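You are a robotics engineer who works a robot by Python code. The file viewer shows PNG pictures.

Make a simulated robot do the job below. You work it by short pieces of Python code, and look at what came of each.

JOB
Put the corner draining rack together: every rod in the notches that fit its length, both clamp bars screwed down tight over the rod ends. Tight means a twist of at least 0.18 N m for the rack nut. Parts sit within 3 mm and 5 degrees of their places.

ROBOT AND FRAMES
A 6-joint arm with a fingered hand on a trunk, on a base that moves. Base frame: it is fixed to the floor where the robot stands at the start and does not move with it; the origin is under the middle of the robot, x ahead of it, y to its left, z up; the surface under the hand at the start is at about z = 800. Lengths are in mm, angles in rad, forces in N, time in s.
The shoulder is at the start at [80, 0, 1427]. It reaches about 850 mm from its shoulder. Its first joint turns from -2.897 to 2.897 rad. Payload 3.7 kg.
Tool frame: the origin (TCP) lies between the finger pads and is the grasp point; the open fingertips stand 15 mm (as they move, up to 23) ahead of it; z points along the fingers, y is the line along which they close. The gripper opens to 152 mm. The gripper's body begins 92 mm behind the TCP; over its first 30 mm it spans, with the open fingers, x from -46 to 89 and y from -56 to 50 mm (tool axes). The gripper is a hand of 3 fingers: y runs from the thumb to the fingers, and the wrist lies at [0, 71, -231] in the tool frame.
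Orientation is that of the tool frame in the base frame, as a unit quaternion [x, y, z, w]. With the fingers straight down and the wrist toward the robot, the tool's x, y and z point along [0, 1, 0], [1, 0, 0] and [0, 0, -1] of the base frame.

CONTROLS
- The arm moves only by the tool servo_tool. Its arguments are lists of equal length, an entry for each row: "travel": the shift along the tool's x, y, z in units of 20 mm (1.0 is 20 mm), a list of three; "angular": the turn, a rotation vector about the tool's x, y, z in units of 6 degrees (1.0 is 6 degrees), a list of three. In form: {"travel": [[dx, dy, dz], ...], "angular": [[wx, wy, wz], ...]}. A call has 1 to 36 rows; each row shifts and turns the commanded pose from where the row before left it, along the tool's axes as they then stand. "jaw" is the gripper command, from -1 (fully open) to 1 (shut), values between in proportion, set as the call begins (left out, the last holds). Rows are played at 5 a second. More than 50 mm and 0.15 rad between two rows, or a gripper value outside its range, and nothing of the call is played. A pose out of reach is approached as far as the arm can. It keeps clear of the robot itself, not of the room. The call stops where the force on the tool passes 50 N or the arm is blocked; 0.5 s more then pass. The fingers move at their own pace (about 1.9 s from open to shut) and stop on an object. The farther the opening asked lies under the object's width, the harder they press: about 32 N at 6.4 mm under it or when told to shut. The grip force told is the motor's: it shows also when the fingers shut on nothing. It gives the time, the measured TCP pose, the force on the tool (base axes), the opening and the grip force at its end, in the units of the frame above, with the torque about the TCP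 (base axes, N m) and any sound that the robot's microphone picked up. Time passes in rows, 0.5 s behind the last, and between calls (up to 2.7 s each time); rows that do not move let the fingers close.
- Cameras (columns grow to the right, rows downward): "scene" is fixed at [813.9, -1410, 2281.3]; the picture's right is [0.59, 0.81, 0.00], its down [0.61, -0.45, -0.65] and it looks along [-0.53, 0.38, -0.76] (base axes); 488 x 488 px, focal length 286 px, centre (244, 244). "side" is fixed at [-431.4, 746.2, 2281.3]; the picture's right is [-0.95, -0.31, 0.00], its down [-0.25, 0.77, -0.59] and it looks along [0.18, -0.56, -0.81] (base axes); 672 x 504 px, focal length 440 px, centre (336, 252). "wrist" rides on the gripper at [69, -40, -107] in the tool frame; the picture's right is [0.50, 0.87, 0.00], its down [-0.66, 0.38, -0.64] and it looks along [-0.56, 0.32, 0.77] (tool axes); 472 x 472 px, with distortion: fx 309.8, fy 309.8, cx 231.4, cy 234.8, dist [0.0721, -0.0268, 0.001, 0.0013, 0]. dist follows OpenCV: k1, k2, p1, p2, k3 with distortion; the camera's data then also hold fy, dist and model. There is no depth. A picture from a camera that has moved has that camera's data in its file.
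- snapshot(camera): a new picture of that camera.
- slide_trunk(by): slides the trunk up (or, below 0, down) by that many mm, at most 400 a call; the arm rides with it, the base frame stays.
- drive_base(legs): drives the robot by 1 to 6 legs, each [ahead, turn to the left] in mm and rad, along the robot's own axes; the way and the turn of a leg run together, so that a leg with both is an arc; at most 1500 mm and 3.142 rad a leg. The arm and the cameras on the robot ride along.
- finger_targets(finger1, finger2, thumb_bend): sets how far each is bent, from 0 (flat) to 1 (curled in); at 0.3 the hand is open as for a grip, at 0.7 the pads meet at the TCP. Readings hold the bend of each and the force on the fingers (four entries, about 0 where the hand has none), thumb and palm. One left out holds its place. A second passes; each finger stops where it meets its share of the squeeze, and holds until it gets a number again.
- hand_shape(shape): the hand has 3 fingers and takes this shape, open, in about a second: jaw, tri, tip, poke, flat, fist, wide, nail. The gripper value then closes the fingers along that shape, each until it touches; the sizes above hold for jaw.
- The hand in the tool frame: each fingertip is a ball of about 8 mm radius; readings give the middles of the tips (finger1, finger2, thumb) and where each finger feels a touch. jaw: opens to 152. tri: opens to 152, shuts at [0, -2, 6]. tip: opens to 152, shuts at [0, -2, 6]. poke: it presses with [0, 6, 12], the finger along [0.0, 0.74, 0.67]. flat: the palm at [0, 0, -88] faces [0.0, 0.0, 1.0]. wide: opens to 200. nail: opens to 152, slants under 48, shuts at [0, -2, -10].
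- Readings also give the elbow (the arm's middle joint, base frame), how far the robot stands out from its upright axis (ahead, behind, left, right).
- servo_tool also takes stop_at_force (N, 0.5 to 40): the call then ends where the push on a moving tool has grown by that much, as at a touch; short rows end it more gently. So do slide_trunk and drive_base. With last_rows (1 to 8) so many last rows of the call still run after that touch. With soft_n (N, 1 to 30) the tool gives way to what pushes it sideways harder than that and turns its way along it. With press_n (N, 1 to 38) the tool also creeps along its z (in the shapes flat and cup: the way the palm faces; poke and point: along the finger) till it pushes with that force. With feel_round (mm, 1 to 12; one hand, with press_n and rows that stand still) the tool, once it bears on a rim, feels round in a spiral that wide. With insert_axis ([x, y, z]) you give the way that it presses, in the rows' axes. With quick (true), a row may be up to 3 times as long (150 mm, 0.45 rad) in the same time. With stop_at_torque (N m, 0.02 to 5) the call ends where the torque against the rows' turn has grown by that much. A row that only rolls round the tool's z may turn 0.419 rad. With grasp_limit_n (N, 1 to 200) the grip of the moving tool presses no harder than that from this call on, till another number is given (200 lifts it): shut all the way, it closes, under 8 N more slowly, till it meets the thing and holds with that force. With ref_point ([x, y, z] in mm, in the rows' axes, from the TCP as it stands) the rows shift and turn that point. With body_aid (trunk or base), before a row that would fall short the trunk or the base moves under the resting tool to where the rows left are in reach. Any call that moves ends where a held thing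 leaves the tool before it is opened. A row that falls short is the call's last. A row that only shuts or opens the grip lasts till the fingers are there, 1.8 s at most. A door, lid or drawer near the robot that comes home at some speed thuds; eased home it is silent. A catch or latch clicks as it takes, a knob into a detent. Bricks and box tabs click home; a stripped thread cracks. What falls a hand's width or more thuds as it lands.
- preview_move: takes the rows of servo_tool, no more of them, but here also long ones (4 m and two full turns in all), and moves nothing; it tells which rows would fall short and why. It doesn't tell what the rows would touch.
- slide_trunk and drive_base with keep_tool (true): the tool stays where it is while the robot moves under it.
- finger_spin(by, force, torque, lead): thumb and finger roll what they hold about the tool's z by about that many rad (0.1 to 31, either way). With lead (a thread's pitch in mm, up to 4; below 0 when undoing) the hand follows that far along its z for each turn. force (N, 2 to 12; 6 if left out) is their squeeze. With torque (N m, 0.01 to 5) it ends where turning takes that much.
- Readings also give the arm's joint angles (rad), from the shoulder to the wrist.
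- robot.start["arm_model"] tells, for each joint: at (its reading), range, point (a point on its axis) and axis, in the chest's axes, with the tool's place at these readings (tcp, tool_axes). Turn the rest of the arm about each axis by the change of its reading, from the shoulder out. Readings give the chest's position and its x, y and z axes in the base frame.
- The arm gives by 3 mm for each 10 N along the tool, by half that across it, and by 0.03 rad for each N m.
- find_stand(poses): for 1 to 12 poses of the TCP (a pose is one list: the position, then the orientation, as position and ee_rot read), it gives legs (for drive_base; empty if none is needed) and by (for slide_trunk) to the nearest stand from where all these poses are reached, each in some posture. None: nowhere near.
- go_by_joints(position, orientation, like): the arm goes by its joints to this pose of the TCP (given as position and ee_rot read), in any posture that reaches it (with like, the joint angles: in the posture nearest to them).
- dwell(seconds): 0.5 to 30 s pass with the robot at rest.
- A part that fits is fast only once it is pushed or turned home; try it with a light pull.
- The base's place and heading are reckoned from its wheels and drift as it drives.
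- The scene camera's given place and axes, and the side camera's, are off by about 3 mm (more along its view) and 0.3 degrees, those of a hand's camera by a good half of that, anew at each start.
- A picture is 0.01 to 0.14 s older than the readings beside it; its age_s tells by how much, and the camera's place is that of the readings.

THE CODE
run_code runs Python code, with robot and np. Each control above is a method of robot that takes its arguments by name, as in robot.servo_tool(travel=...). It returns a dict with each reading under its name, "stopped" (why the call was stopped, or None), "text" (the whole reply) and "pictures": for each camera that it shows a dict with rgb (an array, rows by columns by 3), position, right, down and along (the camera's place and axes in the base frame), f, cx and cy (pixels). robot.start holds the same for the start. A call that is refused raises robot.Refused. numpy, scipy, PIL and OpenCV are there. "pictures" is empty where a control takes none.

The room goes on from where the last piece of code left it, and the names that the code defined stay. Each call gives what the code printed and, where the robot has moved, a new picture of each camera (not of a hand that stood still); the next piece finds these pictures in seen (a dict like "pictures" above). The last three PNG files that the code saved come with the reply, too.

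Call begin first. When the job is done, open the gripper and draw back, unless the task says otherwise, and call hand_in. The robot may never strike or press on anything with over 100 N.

Request:
begin()

```text
The code runs in /workdir/runs/start0.
clock: 0.0
position: [315.0, 510.5, 1101.5]
ee_rot: [0.707, 0.707, 0.001, 0.0]
force: [0.0, 0.4, -0.2]
ft_torque: [-0.01, -0.04, -0.03]
finger_gap: 151.6
finger_force: 0.1
shape: jaw
bend: [0.3, 0.3, 0.3]
finger forces: [0.0, 0.0, 0.0, 0.0, 0.0, 0.0]
fingertips: [[73.4, 42.1, 6.0], [-73.2, 42.2, 6.0], [-0.3, -84.0, 5.6]]
joint angles: [-1.03, 1.199, 0.0, 0.487, 0.651, -2.002, 1.215]
elbow: [247.0, 281.2, 1334.3]
trunk travel left (down, up): [-788.0, 52.0]
robot x, y, heading: [0.2, -1.6, -0.002]
stands out: [445.0, 268.0, 606.0, 304.0]
chest position: [0.9, -0.5, 1427.1]
chest axes: [[1.0, 0.0, 0.0], [0.0, 1.0, -0.0002], [0.0, 0.0002, 1.0]]
at 0 s; pictures: scene, wrist, side
```

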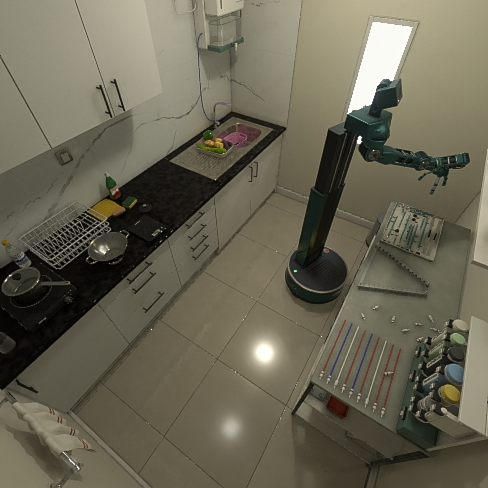

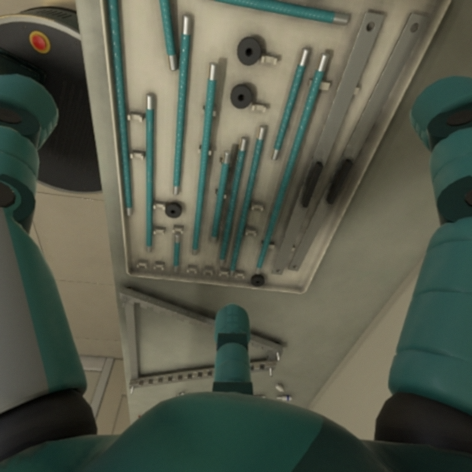

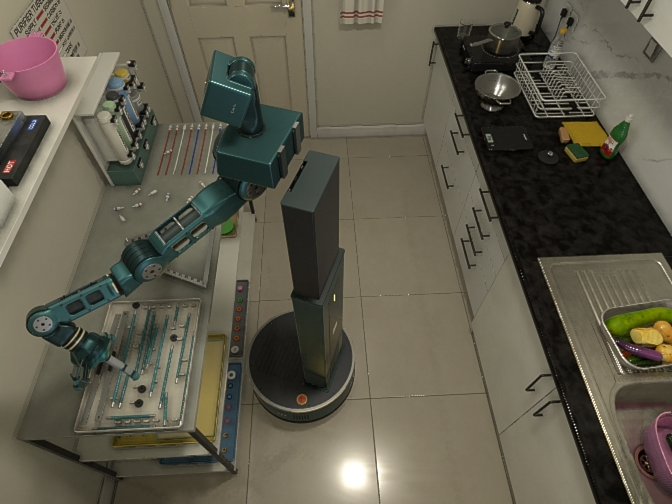

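```python
import numpy as np, cv2, json
from PIL import Image
s=robot.start
for k,v in s.items():
    if k!='pictures': print(k, v)
for k,p in s['pictures'].items():
    print(k,{a:(b if a!='rgb' else b.shape) for a,b in p.items()})
def save(img,name,scale=2,crop=None):
    if crop: img=img[crop[1]:crop[3],crop[0]:crop[2]]
    im=cv2.resize(np.asarray(img),None,fx=scale,fy=scale,interpolation=cv2.INTER_CUBIC)
    Image.fromarray(im).save(name)
save(s['pictures']['wrist']['rgb'],'w.png',2.5)
save(s['pictures']['scene']['rgb'],'sc.png',5,(300,170,488,460))
save(s['pictures']['side']['rgb'],'sd.png',4,(0,150,280,480))
```

```text
stopped None
text clock: 0.0
position: [315.0, 510.5, 1101.5]
ee_rot: [0.707, 0.707, 0.001, 0.0]
force: [0.0, 0.4, -0.2]
ft_torque: [-0.01, -0.04, -0.03]
finger_gap: 151.6
finger_force: 0.1
shape: jaw
bend: [0.3, 0.3, 0.3]
finger forces: [0.0, 0.0, 0.0, 0.0, 0.0, 0.0]
fingertips: [[73.4, 42.1, 6.0], [-73.2, 42.2, 6.0], [-0.3, -84.0, 5.6]]
joint angles: [-1.03, 1.199, 0.0, 0.487, 0.651, -2.002, 1.215]
elbow: [247.0, 281.2, 1334.3]
trunk travel left (down, up): [-788.0, 52.0]
robot x, y, heading: [0.2, -1.6, -0.002]
stands out: [445.0, 268.0, 606.0, 304.0]
chest position: [0.9, -0.5, 1427.1]
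chest axes: [[1.0, 0.0, 0.0], [0.0, 1.0, -0.0002], [0.0, 0.0002, 1.0]]
clock 0.0
position [315.0, 510.5, 1101.5]
ee_rot [0.707, 0.707, 0.001, 0.0]
force [0.0, 0.4, -0.2]
ft_torque [-0.01, -0.04, -0.03]
finger_gap 151.6
finger_force 0.1
shape jaw
bend [0.3, 0.3, 0.3]
finger forces [0.0, 0.0, 0.0, 0.0, 0.0, 0.0]
fingertips [[73.4, 42.1, 6.0], [-73.2, 42.2, 6.0], [-0.3, -84.0, 5.6]]
joint angles [-1.03, 1.199, 0.0, 0.487, 0.651, -2.002, 1.215]
elbow [247.0, 281.2, 1334.3]
trunk travel left (down, up) [-788.0, 52.0]
robot x, y, heading [0.2, -1.6, -0.002]
stands out [445.0, 268.0, 606.0, 304.0]
chest position [0.9, -0.5, 1427.1]
chest axes [[1.0, 0.0, 0.0], [0.0, 1.0, -0.0002], [0.0, 0.0002, 1.0]]
arm_model {'at': [-1.03009, 1.19904, 0.0, 0.48782, 0.65153, -2.00119, 1.21405], 'range': [[-2.86234, 2.86234], [-1.15192, 2.16421], [0.0, 0.0], [0.03491, 2.56563], [-2.86234, 2.86234], [-2.00713, 0.95993], [-3.00197, 3.00197]], 'point': [[80.0, -0.3, 98.3], [80.0, -0.3, 0.1], [129.1, 81.5, -37.1], [250.2, 283.3, -91.2], [295.1, 358.1, -116.3], [386.1, 509.6, -95.7], [341.2, 509.6, -149.3]], 'axis': [[0.0, 0.0002, -1.0], [0.8573, -0.5148, -0.0001], [0.0, 0.0, 0.0], [0.8573, -0.5148, -0.0001], [0.5113, 0.8515, 0.1159], [0.7179, -0.3491, -0.6024], [-0.6427, 0.0003, -0.7661]], 'slides': [False, False, False, False, False, False, False], 'tcp': [315.5, 509.7, -326.3], 'tool_axes': [[0.0, 1.0, 0.0003], [1.0, 0.0, 0.0001], [0.0001, 0.0003, -1.0]]}
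scene {'position': array([  813.9, -1410. ,  2281.3]), 'right': array([0.5896, 0.8077, 0.    ]), 'down': array([ 0.6122, -0.4469, -0.6523]), 'along': array([-0.5268,  0.3846, -0.758 ]), 'f': 286.0, 'cx': 244.0, 'cy': 244.0, 'age_s': 0.111, 'rgb': (488, 488, 3)}
wrist {'position': array([ 276.7,  578.6, 1207.4]), 'right': array([8.665e-01, 4.991e-01, 5.000e-04]), 'down': array([ 0.382 , -0.6639,  0.6429]), 'along': array([ 0.3212, -0.557 , -0.7659]), 'f': 309.8, 'cx': 231.4, 'cy': 234.8, 'fy': 309.8, 'dist': array([ 0.0721, -0.0268,  0.001 ,  0.0013,  0.    ]), 'model': 'radial', 'age_s': 0.036, 'rgb': (472, 472, 3)}
side {'position': array([-431.4,  746.2, 2281.3]), 'right': array([-0.9495, -0.3137,  0.    ]), 'down': array([-0.2541,  0.7692, -0.5863]), 'along': array([ 0.1839, -0.5567, -0.8101]), 'f': 440.5, 'cx': 336.0, 'cy': 252.0, 'age_s': 0.073, 'rgb': (504, 672, 3)}
at 0 s; pictures: w.png, sc.png, sd.png
```

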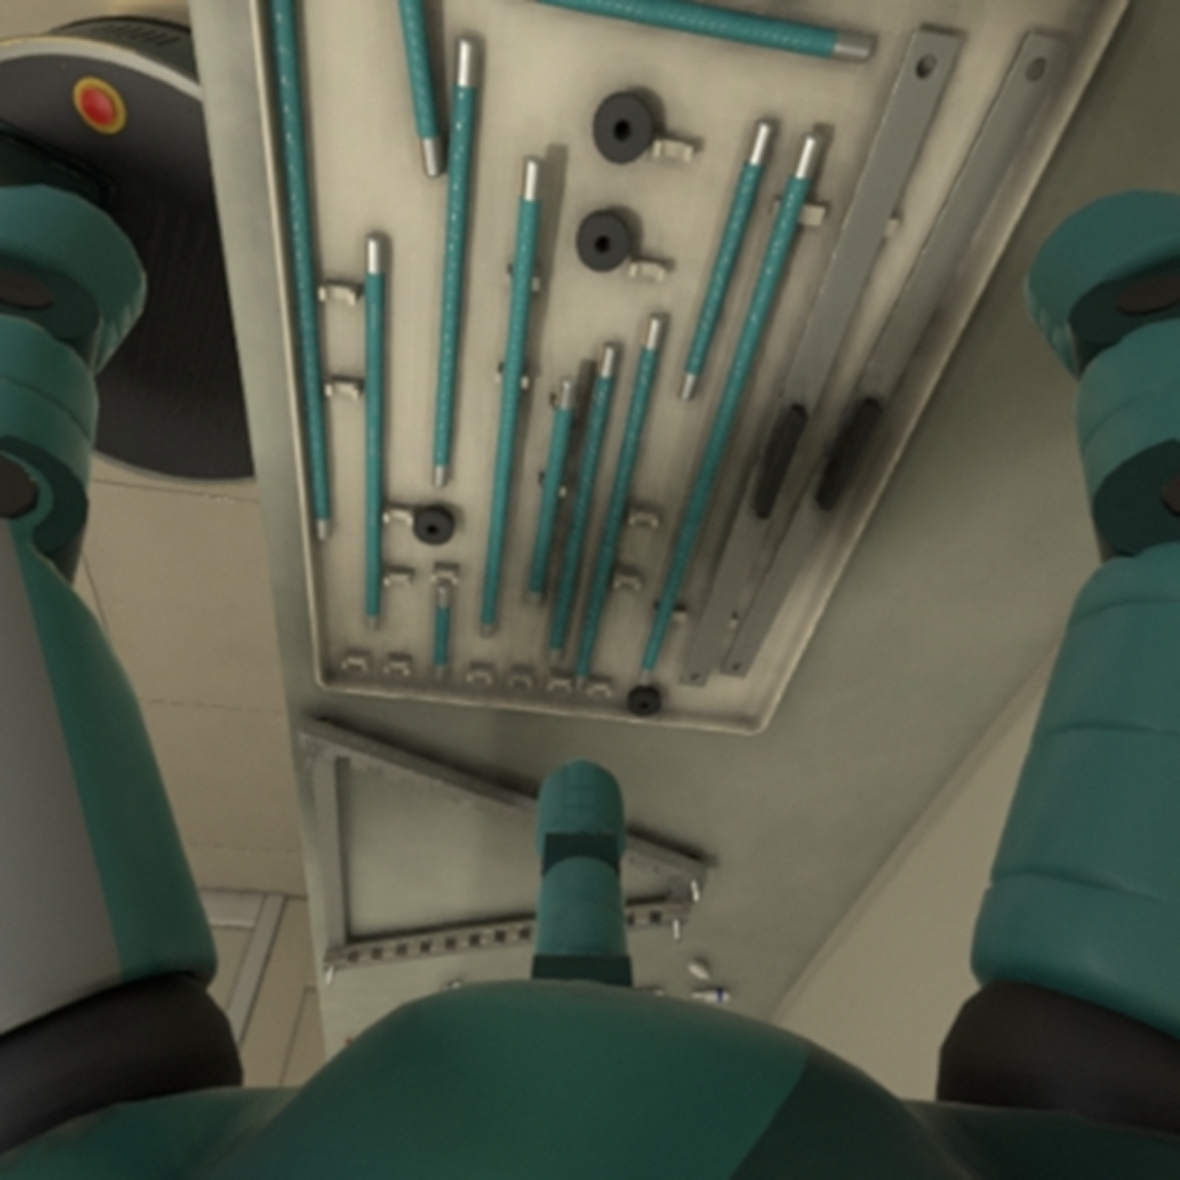

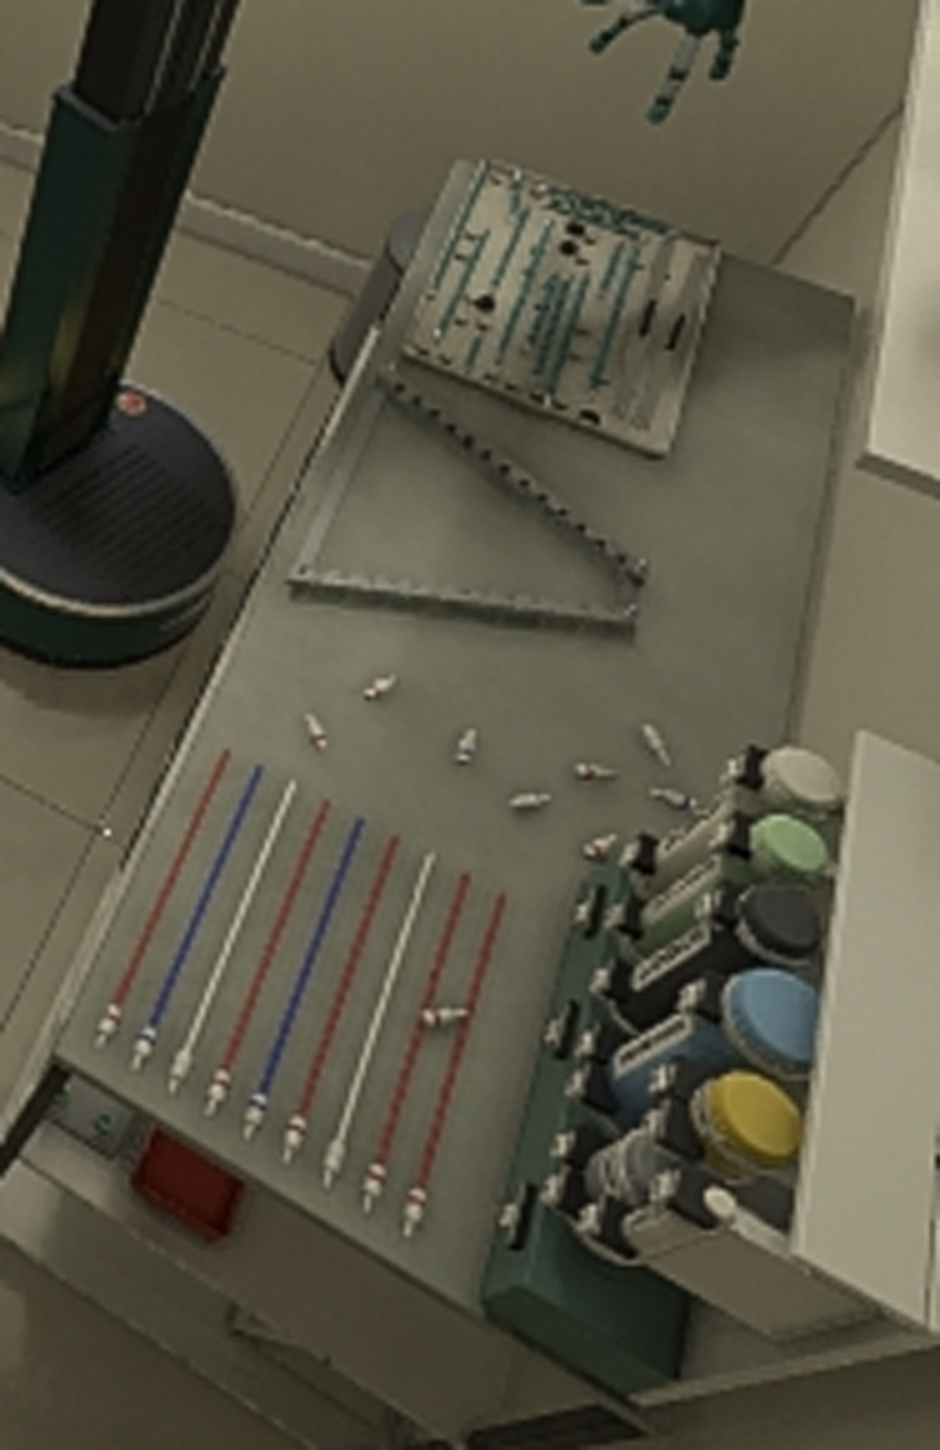

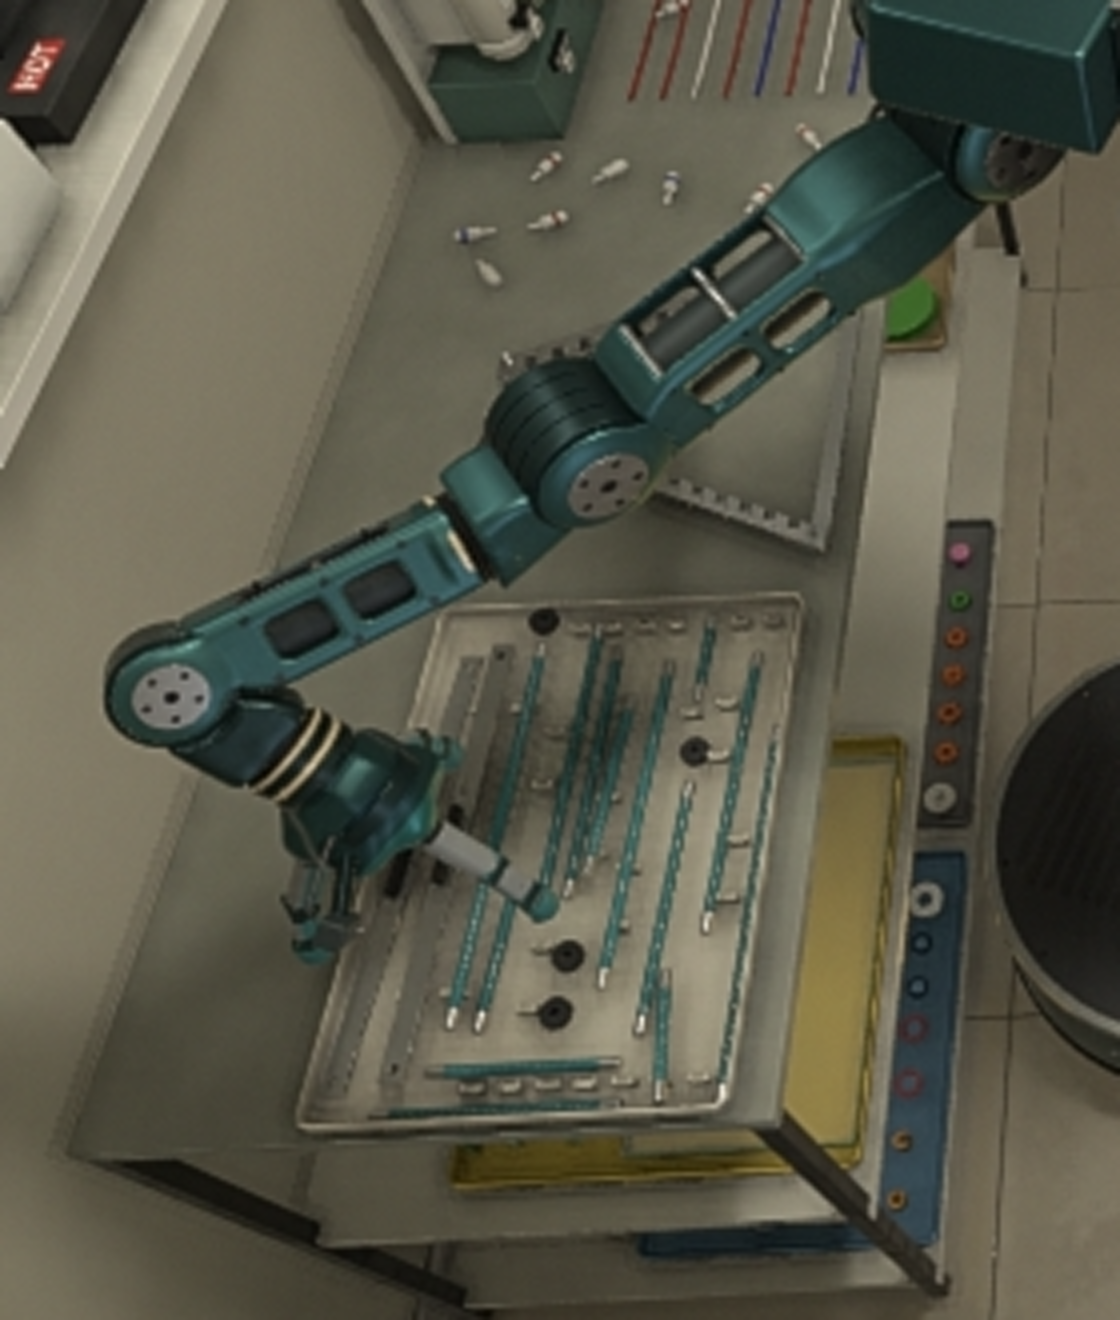

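```python
lib = r'''
import numpy as np, cv2, pickle, time
from PIL import Image, ImageDraw
from scipy.spatial.transform import Rotation as Rot, Slerp
np.set_printoptions(precision=2, suppress=True, linewidth=160)
def camR(p): 
    R=np.array([p['right'],p['down'],p['along']],float)
    U,_,Vt=np.linalg.svd(R); return U@Vt
def Kd(p):
    K=np.array([[p['f'],0,p['cx']],[0,p.get('fy',p['f']),p['cy']],[0,0,1.]])
    d=np.array(p.get('dist',np.zeros(5)),float)
    return K,d
def proj(p,P):
    P=np.asarray(P,float); sh=P.shape[:-1]; P=P.reshape(-1,3)
    c=(P-np.asarray(p['position']))@camR(p).T
    z=np.where(c[:,2]>1e-3,c[:,2],np.nan)
    x=c[:,0]/z; y=c[:,1]/z
    K,d=Kd(p); r2=x*x+y*y
    r2=np.where(r2<2.0,r2,np.nan)
    rad=1+d[0]*r2+d[1]*r2*r2+d[4]*r2**3
    xd=x*rad+2*d[2]*x*y+d[3]*(r2+2*x*x); yd=y*rad+d[2]*(r2+2*y*y)+2*d[3]*x*y
    return np.stack([K[0,0]*xd+K[0,2],K[1,1]*yd+K[1,2]],-1).reshape(*sh,2)
def ray(p,uv):
    K,d=Kd(p); uv=np.asarray(uv,float); sh=uv.shape[:-1]
    n=cv2.undistortPointsIter(uv.reshape(-1,1,2),K,d,None,None,(cv2.TERM_CRITERIA_COUNT,30,1e-9)).reshape(-1,2)
    v=np.c_[n,np.ones(len(n))]@camR(p)
    v/=np.linalg.norm(v,axis=1,keepdims=True)
    return v.reshape(*sh,3)
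def unproj(p,uv,z):
    v=ray(p,uv); o=np.asarray(p['position'])
    t=(z-o[2])/v[...,2]
    return o+v*t[...,None] if v.ndim>1 else o+v*t
def triang(ps,uvs):
    A=np.zeros((3,3));b=np.zeros(3)
    for p,uv in zip(ps,uvs):
        v=ray(p,uv);M=np.eye(3)-np.outer(v,v);A+=M;b+=M@np.asarray(p['position'])
    X=np.linalg.solve(A,b)
    return X,[proj(p,X)-np.asarray(uv) for p,uv in zip(ps,uvs)]
def ortho(p,x0,x1,y0,y1,z,s=2,grid=50,name=None,gain=1.0):
    # picture: right = +x, up = +y
    xs=x0+(np.arange(int((x1-x0)*s))+.5)/s; ys=y1-(np.arange(int((y1-y0)*s))+.5)/s
    X,Y=np.meshgrid(xs,ys); uv=proj(p,np.stack([X,Y,np.full_like(X,z)],-1))
    uv=np.nan_to_num(uv,nan=-10).astype(np.float32)
    im=cv2.remap(np.asarray(p['rgb']),uv[...,0],uv[...,1],cv2.INTER_CUBIC)
    if gain!=1: im=np.clip(im.astype(float)*gain,0,255).astype(np.uint8)
    if grid:
        I=Image.fromarray(im); D=ImageDraw.Draw(I)
        gx=np.arange(np.ceil(x0/grid)*grid,x1,grid); gy=np.arange(np.ceil(y0/grid)*grid,y1,grid)
        for x in gx: D.text(((x-x0)*s+2,2),'%d'%x,fill=(255,255,0))
        for y in gy: D.text((2,(y1-y)*s+2),'%d'%y,fill=(255,255,0))
        for x in gx:
            for y in gy:
                u=(x-x0)*s-.5;v=(y1-y)*s-.5
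                D.line([u-3,v,u+3,v],fill=(255,0,0));D.line([u,v-3,u,v+3],fill=(255,0,0))
        im=np.array(I)
    if name: Image.fromarray(im).save(name)
    return im
def save(img,name,scale=2,crop=None,gain=1.0):
    img=np.asarray(img)
    if crop: img=img[crop[1]:crop[3],crop[0]:crop[2]]
    im=cv2.resize(img,None,fx=scale,fy=scale,interpolation=cv2.INTER_CUBIC)
    if gain!=1: im=np.clip(im.astype(float)*gain,0,255).astype(np.uint8)
    if name: Image.fromarray(im).save(name)
    return im
'''
open('lib.py','w').write(lib); exec(lib)
P0=robot.start['pictures']
ortho(P0['scene'],0,1100,-900,800,800,0.7,100,'o1.png',1.3)
ortho(P0['side'],0,1100,-700,800,800,0.8,100,'o2.png',1.3)
ortho(P0['wrist'],100,900,-300,700,805,1.2,100,'o3.png',1.2);
```

```text
at 0 s; pictures: o1.png, o2.png, o3.png
```

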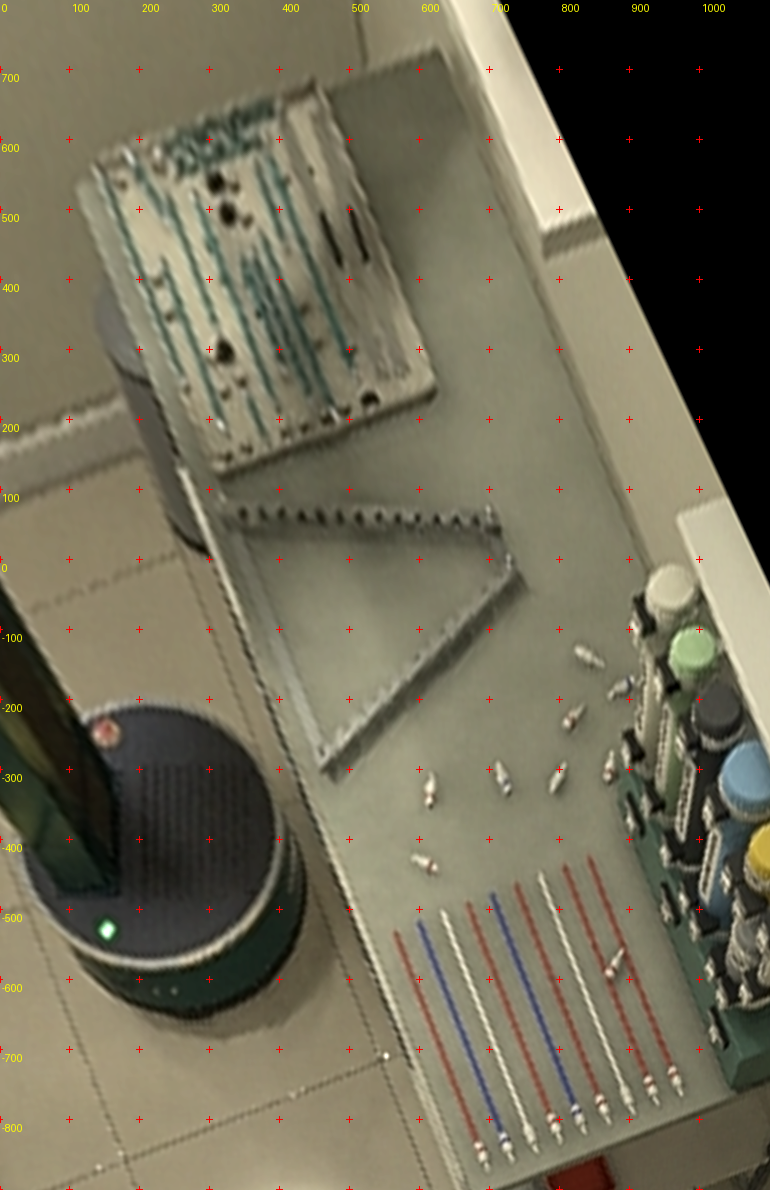

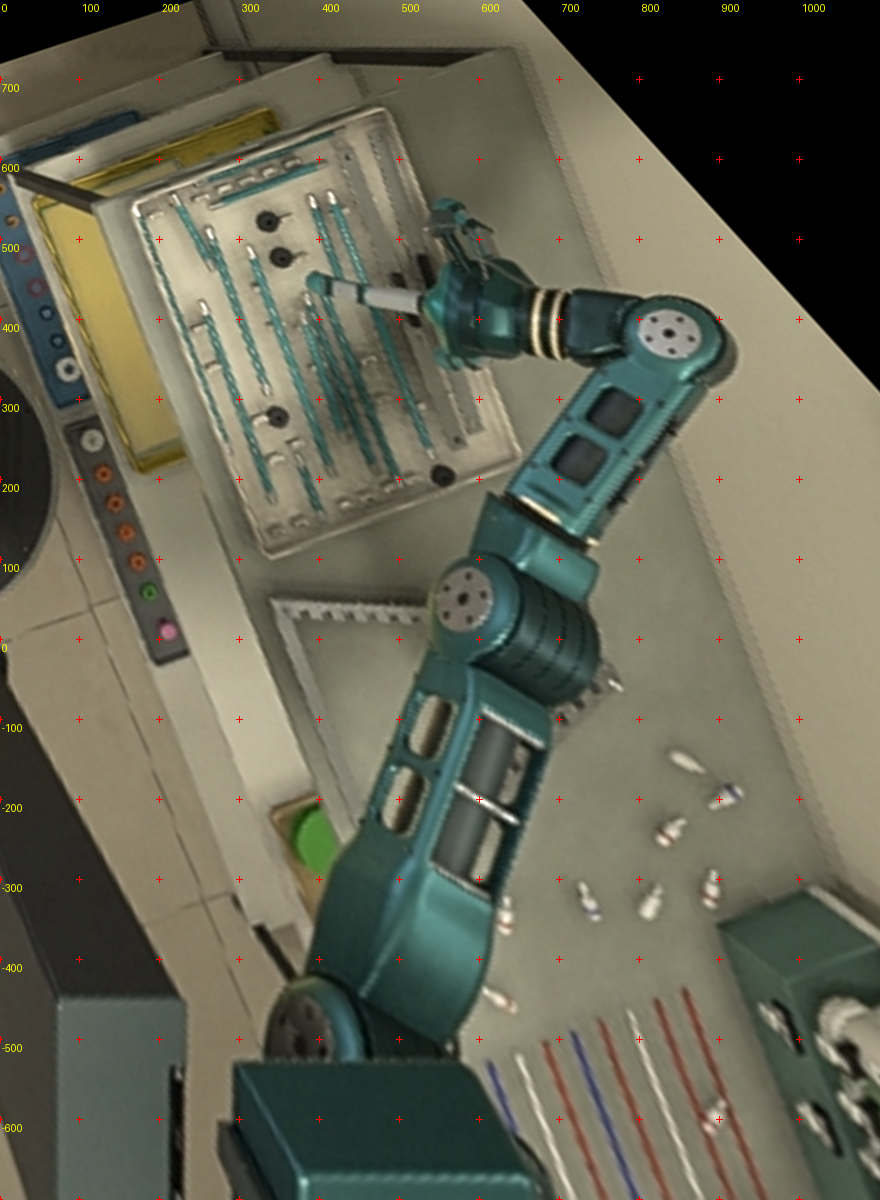

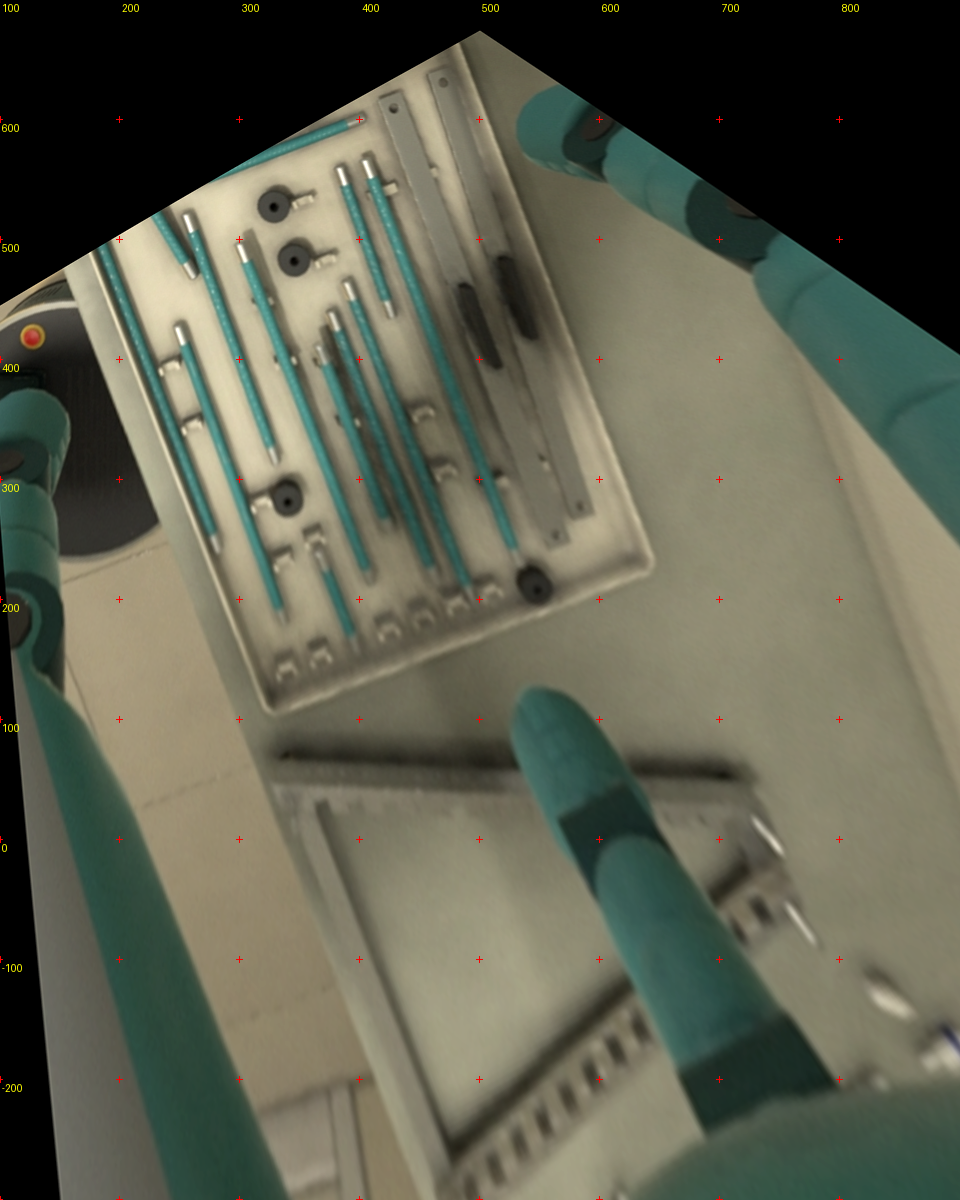

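```python
lib2 = r'''
from scipy.optimize import least_squares
AM=robot.start['arm_model']
Q0=np.array(AM['at']); RNG=np.array(AM['range']); PT=np.array(AM['point']); AX=np.array(AM['axis'])
TCP0=np.array(AM['tcp']); RT0=np.array(AM['tool_axes']).T
def fk(q,chest=None,pts=False):
    if chest is None: chest=np.array(ST['chest position'])
    R=np.eye(3); t=np.zeros(3); js=[]
    for i in range(7):
        js.append(R@PT[i]+t+chest)
        if i==2: continue
        Ri=Rot.from_rotvec(AX[i]/np.linalg.norm(AX[i])*(q[i]-Q0[i])).as_matrix()
        t=t+R@(PT[i]-Ri@PT[i]); R=R@Ri
    if pts: return R@TCP0+t+chest,R@RT0,np.array(js)
    return R@TCP0+t+chest,R@RT0
IDX=[0,1,3,4,5,6]
def ik(p,R,q0,chest=None):
    def f(x):
        q=np.zeros(7);q[IDX]=x
        pp,RR=fk(q,chest)
        return np.r_[pp-p,200*Rot.from_matrix(RR@R.T).as_rotvec()]
    x0=np.clip(np.array(q0)[IDX],RNG[IDX,0]+1e-3,RNG[IDX,1]-1e-3)
    r=least_squares(f,x0,bounds=(RNG[IDX,0],RNG[IDX,1]),xtol=1e-6,ftol=1e-6,max_nfev=60)
    q=np.zeros(7);q[IDX]=r.x
    return q,np.linalg.norm(r.fun)
def Rz(a): return Rot.from_euler('z',a,degrees=True).as_matrix()
RD=np.array([[0,1,0],[1,0,0],[0,0,-1.]]).T
def down(yaw): return Rz(yaw)@RD     # tool y points at azimuth yaw (deg)
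def margin(q): return np.min(np.minimum(q-RNG[:,0],RNG[:,1]-q)[IDX])
'''
open('lib2.py','w').write(lib2); ST=robot.start; exec(lib2)
rng=np.random.default_rng(0)
def allik(p,R,chest=None,n=10):
    out=[]
    for k in range(n):
        q0=rng.uniform(RNG[:,0],RNG[:,1]); q0[0]=-np.arctan2(p[1],p[0]-80); q0[1]=0.9;q0[3]=1.2
        q,e=ik(np.array(p,float),R,q0,chest)
        if e<1 and not any(np.abs(q-o).max()<0.05 for o in out): out.append(q)
    return out
t=time.time()
for yaw in (21,201,111,-69):
  print('yaw',yaw)
  for p in [(230,400,810),(520,440,810),(330,600,810),(360,200,810),(420,-110,830),(700,0,830),(340,50,830),(470,-280,830)]:
    print(p,[ (np.round(q,2),round(margin(q),2)) for q in allik(p,down(yaw),n=5)])
print(time.time()-t)
```

```text
yaw 21
(230, 400, 810) []
(520, 440, 810) []
(330, 600, 810) []
(360, 200, 810) []
(420, -110, 830) []
(700, 0, 830) []
(340, 50, 830) []
(470, -280, 830) []
yaw 201
(230, 400, 810) [(array([-1.35,  0.29,  0.  ,  1.15, -0.64, -1.1 , -1.96]), np.float64(0.91))]
(520, 440, 810) []
(330, 600, 810) []
(360, 200, 810) [(array([-0.69, -0.06,  0.  ,  1.59, -0.27, -0.88, -2.72]), np.float64(0.28))]
(420, -110, 830) [(array([ 0.46,  0.02,  0.  ,  1.59,  0.54, -1.15,  2.21]), np.float64(0.79))]
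(700, 0, 830) []
(340, 50, 830) [(array([-0.13, -0.3 ,  0.  ,  1.89,  0.19, -0.91,  2.84]), np.float64(0.16))]
(470, -280, 830) [(array([ 0.76,  0.5 ,  0.  ,  0.89,  0.69, -1.14,  1.8 ]), np.float64(0.85))]
yaw 111
(230, 400, 810) []
(520, 440, 810) []
(330, 600, 810) []
(360, 200, 810) [(array([-0.81,  0.23,  0.  ,  1.24, -0.63, -1.77, -1.16]), np.float64(0.24))]
(420, -110, 830) [(array([ 0.14,  0.06,  0.  ,  1.54, -0.63, -1.28, -1.99]), np.float64(0.73))]
(700, 0, 830) []
(340, 50, 830) [(array([-0.46, -0.11,  0.  ,  1.72, -0.7 , -1.67, -1.53]), np.float64(0.34))]
(470, -280, 830) [(array([ 0.53,  0.4 ,  0.  ,  1.05, -0.52, -0.94, -2.27]), np.float64(0.74)), (array([0.53, 0.4 , 0.  , 1.05, 2.62, 0.94, 0.88]), np.float64(0.02))]
yaw -69
(230, 400, 810) [(array([-1.09,  0.26,  0.  ,  1.19,  0.6 , -1.03,  2.09]), np.float64(0.91))]
(520, 440, 810) []
(330, 600, 810) []
(360, 200, 810) [(array([-0.42,  0.11,  0.  ,  1.39,  0.7 , -1.49,  1.57]), np.float64(0.52))]
(420, -110, 830) []
(700, 0, 830) []
(340, 50, 830) []
(470, -280, 830) []
8.071111679077148
at 0 s; pictures: none, as the robot has not moved
```

```python
for cz in (1330,1270,1220):
 ch=np.array([0.9,-0.5,cz])
 for yaw in (201,):
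  print('chest',cz,'yaw',yaw)
  for p in [(230,400,810),(520,440,810),(330,600,810),(540,210,810),(360,200,810),(420,-110,830),(700,0,830),(700,0,950),(340,50,830),(470,-280,830),(400,100,950)]:
    o=allik(p,down(yaw),ch,n=4)
    print(p,[ (np.round(q,2),round(float(margin(q)),2),int(fk(q,ch,True)[2][3][2])) for q in o])
print(np.linalg.norm(PT[3]-PT[1]),np.linalg.norm(PT[5]-PT[3]))
```

```text
chest 1330 yaw 201
(230, 400, 810) [(array([-1.35,  0.26,  0.  ,  1.56, -0.57, -1.42, -2.18]), 0.59, 1009)]
(520, 440, 810) []
(330, 600, 810) []
(540, 210, 810) []
(360, 200, 810) [(array([-0.69, -0.05,  0.  ,  1.96, -0.22, -1.24, -2.82]), 0.18, 987)]
(420, -110, 830) [(array([ 0.46,  0.04,  0.  ,  1.93,  0.49, -1.47,  2.39]), 0.54, 990)]
(700, 0, 830) []
(700, 0, 950) [(array([ 0.04,  0.91,  0.  ,  0.91,  0.28, -1.18,  2.71]), 0.29, 1149)]
(340, 50, 830) [(array([-0.13, -0.28,  0.  ,  2.24,  0.16, -1.28,  2.92]), 0.09, 992)]
(470, -280, 830) [(array([ 0.76,  0.45,  0.  ,  1.33,  0.62, -1.46,  2.05]), 0.54, 1038)]
(400, 100, 950) []
chest 1270 yaw 201
(230, 400, 810) [(array([-1.35,  0.3 ,  0.  ,  1.73, -0.57, -1.6 , -2.3 ]), 0.41, 954)]
(520, 440, 810) [(array([-0.84,  0.99,  0.  ,  0.45,  2.74,  0.83,  0.65]), 0.13, 1111), (array([-0.84,  0.99,  0.  ,  0.45, -0.41, -0.83, -2.49]), 0.41, 1111)]
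(330, 600, 810) []
(540, 210, 810) []
(360, 200, 810) [(array([-0.69,  0.01,  0.  ,  2.14, -0.21, -1.47, -2.87]), 0.13, 928)]
(420, -110, 830) [(array([ 0.46,  0.11,  0.  ,  2.09,  0.49, -1.67,  2.5 ]), 0.34, 934)]
(700, 0, 830) [(array([ 0.04,  0.91,  0.  ,  0.69,  0.32, -0.97,  2.64]), 0.37, 1088)]
(700, 0, 950) [(array([ 0.04,  0.97,  0.  ,  1.03,  0.27, -1.35,  2.76]), 0.24, 1104)]
(340, 50, 830) [(array([-0.13, -0.2 ,  0.  ,  2.43,  0.15, -1.54,  2.96]), 0.05, 928)]
(470, -280, 830) [(array([ 0.76,  0.49,  0.  ,  1.51,  0.62, -1.63,  2.17]), 0.38, 985)]
(400, 100, 950) []
chest 1220 yaw 201
(230, 400, 810) [(array([-1.35,  0.36,  0.  ,  1.85, -0.58, -1.74, -2.39]), 0.27, 913)]
(520, 440, 810) [(array([-0.84,  0.93,  0.  ,  0.76, -0.34, -1.07, -2.6 ]), 0.4, 1043)]
(330, 600, 810) []
(540, 210, 810) []
(360, 200, 810) [(array([-0.69,  0.09,  0.  ,  2.26, -0.21, -1.67, -2.91]), 0.09, 883)]
(420, -110, 830) []
(700, 0, 830) [(array([ 0.04,  0.91,  0.  ,  0.88,  0.28, -1.15,  2.7 ]), 0.3, 1037)]
(700, 0, 950) []
(340, 50, 830) [(array([-0.13, -0.09,  0.  ,  2.56,  0.15, -1.79,  2.99]), 0.01, 877)]
(470, -280, 830) [(array([ 0.76,  0.54,  0.  ,  1.61,  0.63, -1.76,  2.27]), 0.25, 945)]
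(400, 100, 950) []
343.1219753965053 264.0089960588465
at 0 s; pictures: none, as the robot has not moved
```

```python
lib3 = r'''
LOG=[]
def upd(r):
    global ST
    ST={**ST,**r}; LOG.append({k:v for k,v in r.items() if k!='pictures'}); return r
def pose(s=None):
    s=s or ST
    return np.array(s['position'],float),Rot.from_quat(s['ee_rot']).as_matrix()
def yawof(R): return np.degrees(np.arctan2(R[1,1],R[0,1]))%360
def brief(tag=''):
    p,R=pose()
    print(tag,'t%.0f'%ST['clock'],'p',p,'yaw %.1f'%yawof(R),'tilt %.1f'%np.degrees(np.arccos(np.clip(-R[2,2],-1,1))),'F',ST['force'],'T',ST['ft_torque'],'gap',ST['finger_gap'],'gf',ST['finger_force'],'q',np.round(ST['joint angles'],2),'stop',ST.get('stopped'))
def extra(r):
    keys=('clock','position','ee_rot','force','ft_torque','finger_gap','finger_force','shape','bend','finger forces','fingertips','joint angles','elbow','trunk travel','robot x','stands out','chest ')
    t=[l for l in r['text'].split('\n') if not l.startswith(keys)]
    if t: print('  >>',' | '.join(t))
def rows_for(poses,start=None):
    p,R=start or pose(); T=[];A=[]
    for pn,Rn in poses:
        T.append((R.T@(pn-p)/20).tolist()); A.append((Rot.from_matrix(R.T@Rn).as_rotvec()/np.radians(6)).tolist())
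        p,R=pn,Rn
    return T,A
def interp(p0,R0,p1,R1,step=30,astep=6,n=None,ease=False):
    rv=Rot.from_matrix(R0.T@R1).as_rotvec()
    n=n or max(1,int(np.ceil(max(np.linalg.norm(p1-p0)/step,np.degrees(np.linalg.norm(rv))/astep))))
    ss=np.arange(1,n+1)/n
    return [(p0+(p1-p0)*s,R0@Rot.from_rotvec(rv*s).as_matrix()) for s in ss]
def play(poses,hold=0,**kw):
    T,A=rows_for(poses)
    T+= [[0,0,0]]*hold; A+=[[0,0,0]]*hold
    for i in range(0,len(T),36):
        r=upd(robot.servo_tool(travel=T[i:i+36],angular=A[i:i+36],**kw)); extra(r)
        if r['stopped']: break
    return r
def move(p=None,R=None,step=30,astep=6,hold=0,**kw):
    p0,R0=pose(); p=p0 if p is None else np.array(p,float); R=R0 if R is None else R
    return play(interp(p0,R0,p,R,step,astep),hold,**kw)
def still(n=2,**kw):
    r=upd(robot.servo_tool(travel=[[0,0,0]]*n,angular=[[0,0,0]]*n,**kw)); extra(r); return r
def quat(R): return Rot.from_matrix(R).as_quat().tolist()
def gbj(p,R,like=None):
    kw={} if like is None else {'like':[float(x) for x in like]}
    r=upd(robot.go_by_joints(position=[float(x) for x in p],orientation=quat(R),**kw)); extra(r); return r
SH={}
def snap(tag=None,cam='wrist'):
    r=robot.snapshot(camera=cam); p=dict(r['pictures'][cam])
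    if 'position' in r: upd(r)
    p['tcp']=pose(); p['tips']=ST['fingertips']; p['q']=ST['joint angles']
    if tag: SH[tag]=p
    return p
'''
open('lib3.py','w').write(lib3); exec(lib3)
r=robot.snapshot(camera='wrist'); print(r['text']); print(r.keys())
save(P0['scene']['rgb'],'sc.png',4,(330,0,488,300),1.2)
save(P0['side']['rgb'],'sd.png',3,(0,0,250,400),1.2);
```

```text
taken
dict_keys(['stopped', 'text', 'taken', 'pictures'])
at 0 s; pictures: sc.png, sd.png
```

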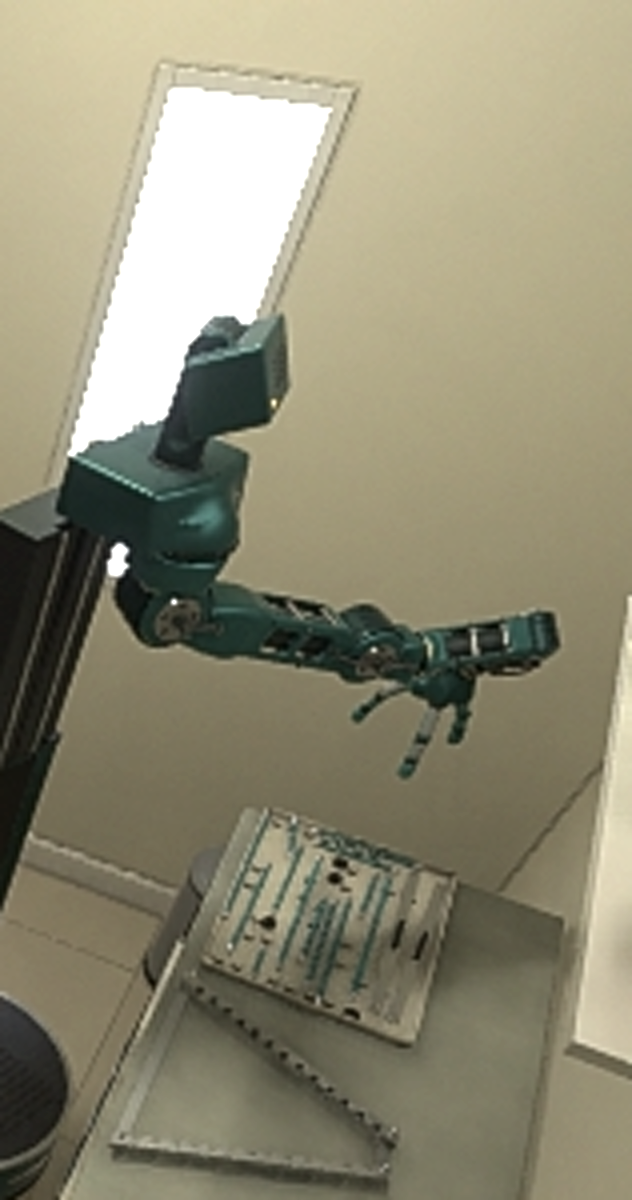

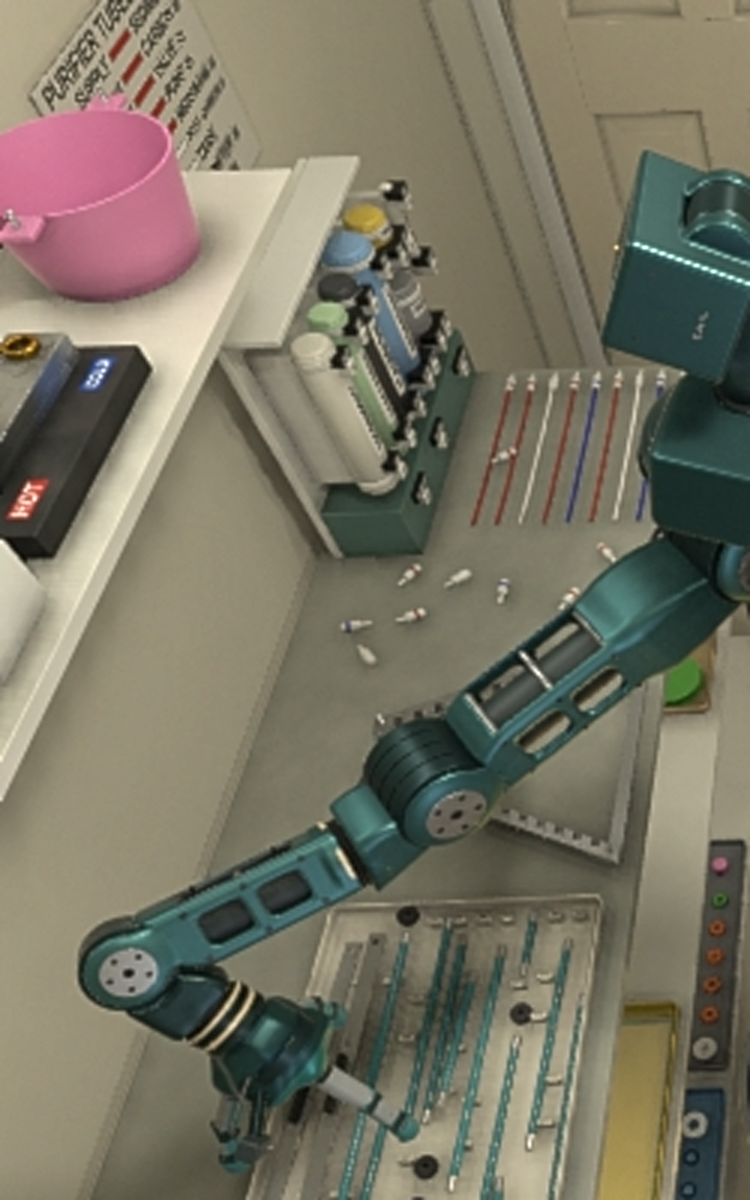

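```python
print(triang([P0['scene'],P0['side']],[(471.7,262),(97,56.7)]))
q,e=ik(np.array([330,430,1080.]),down(201),[-1.2,0.5,0,1.3,-0.5,-1.3,-2.3]); print(q,e)
qa=np.array(ST['joint angles'])
for s in np.linspace(0,1,9):
    p,R=fk(qa+(q-qa)*s); print(p,R[:,2])
r=gbj([330,430,1080],down(201),q); brief()
print(fk(ST['joint angles'])[0])
```

```text
(array([ 797.03, -359.14, 1444.68]), [array([ 1.39, -0.04]), array([1.3 , 0.46])])
[-1.15  0.61  0.    1.67 -0.48 -1.72 -2.57] 3.5998351524243165e-13
[ 316.38  508.69 1100.58] [-0. -0. -1.]
[ 337.05  555.03 1093.45] [ 0.12  0.31 -0.94]
[ 340.08  590.14 1099.53] [ 0.11  0.56 -0.82]
[ 327.66  607.22 1107.94] [-0.    0.71 -0.71]
[ 307.8   603.35 1109.96] [-0.16  0.73 -0.66]
[ 291.28  579.49 1102.47] [-0.29  0.64 -0.71]
[ 287.6   539.33 1089.01] [-0.32  0.47 -0.83]
[ 301.25  487.83 1078.17] [-0.22  0.24 -0.95]
[ 330.  430. 1080.] [-0.  0. -1.]
 t5 p [ 329.8  430.4 1079.1] yaw 201.1 tilt 0.1 F [0.3, 0.9, -0.5] T [0.0, 0.0, 0.03] gap 151.6 gf 0.0 q [-1.14  0.61  0.    1.67 -0.47 -1.72 -2.57] stop None
[ 330.87  429.22 1079.83]
at 5 s; pictures: scene, wrist, side
```

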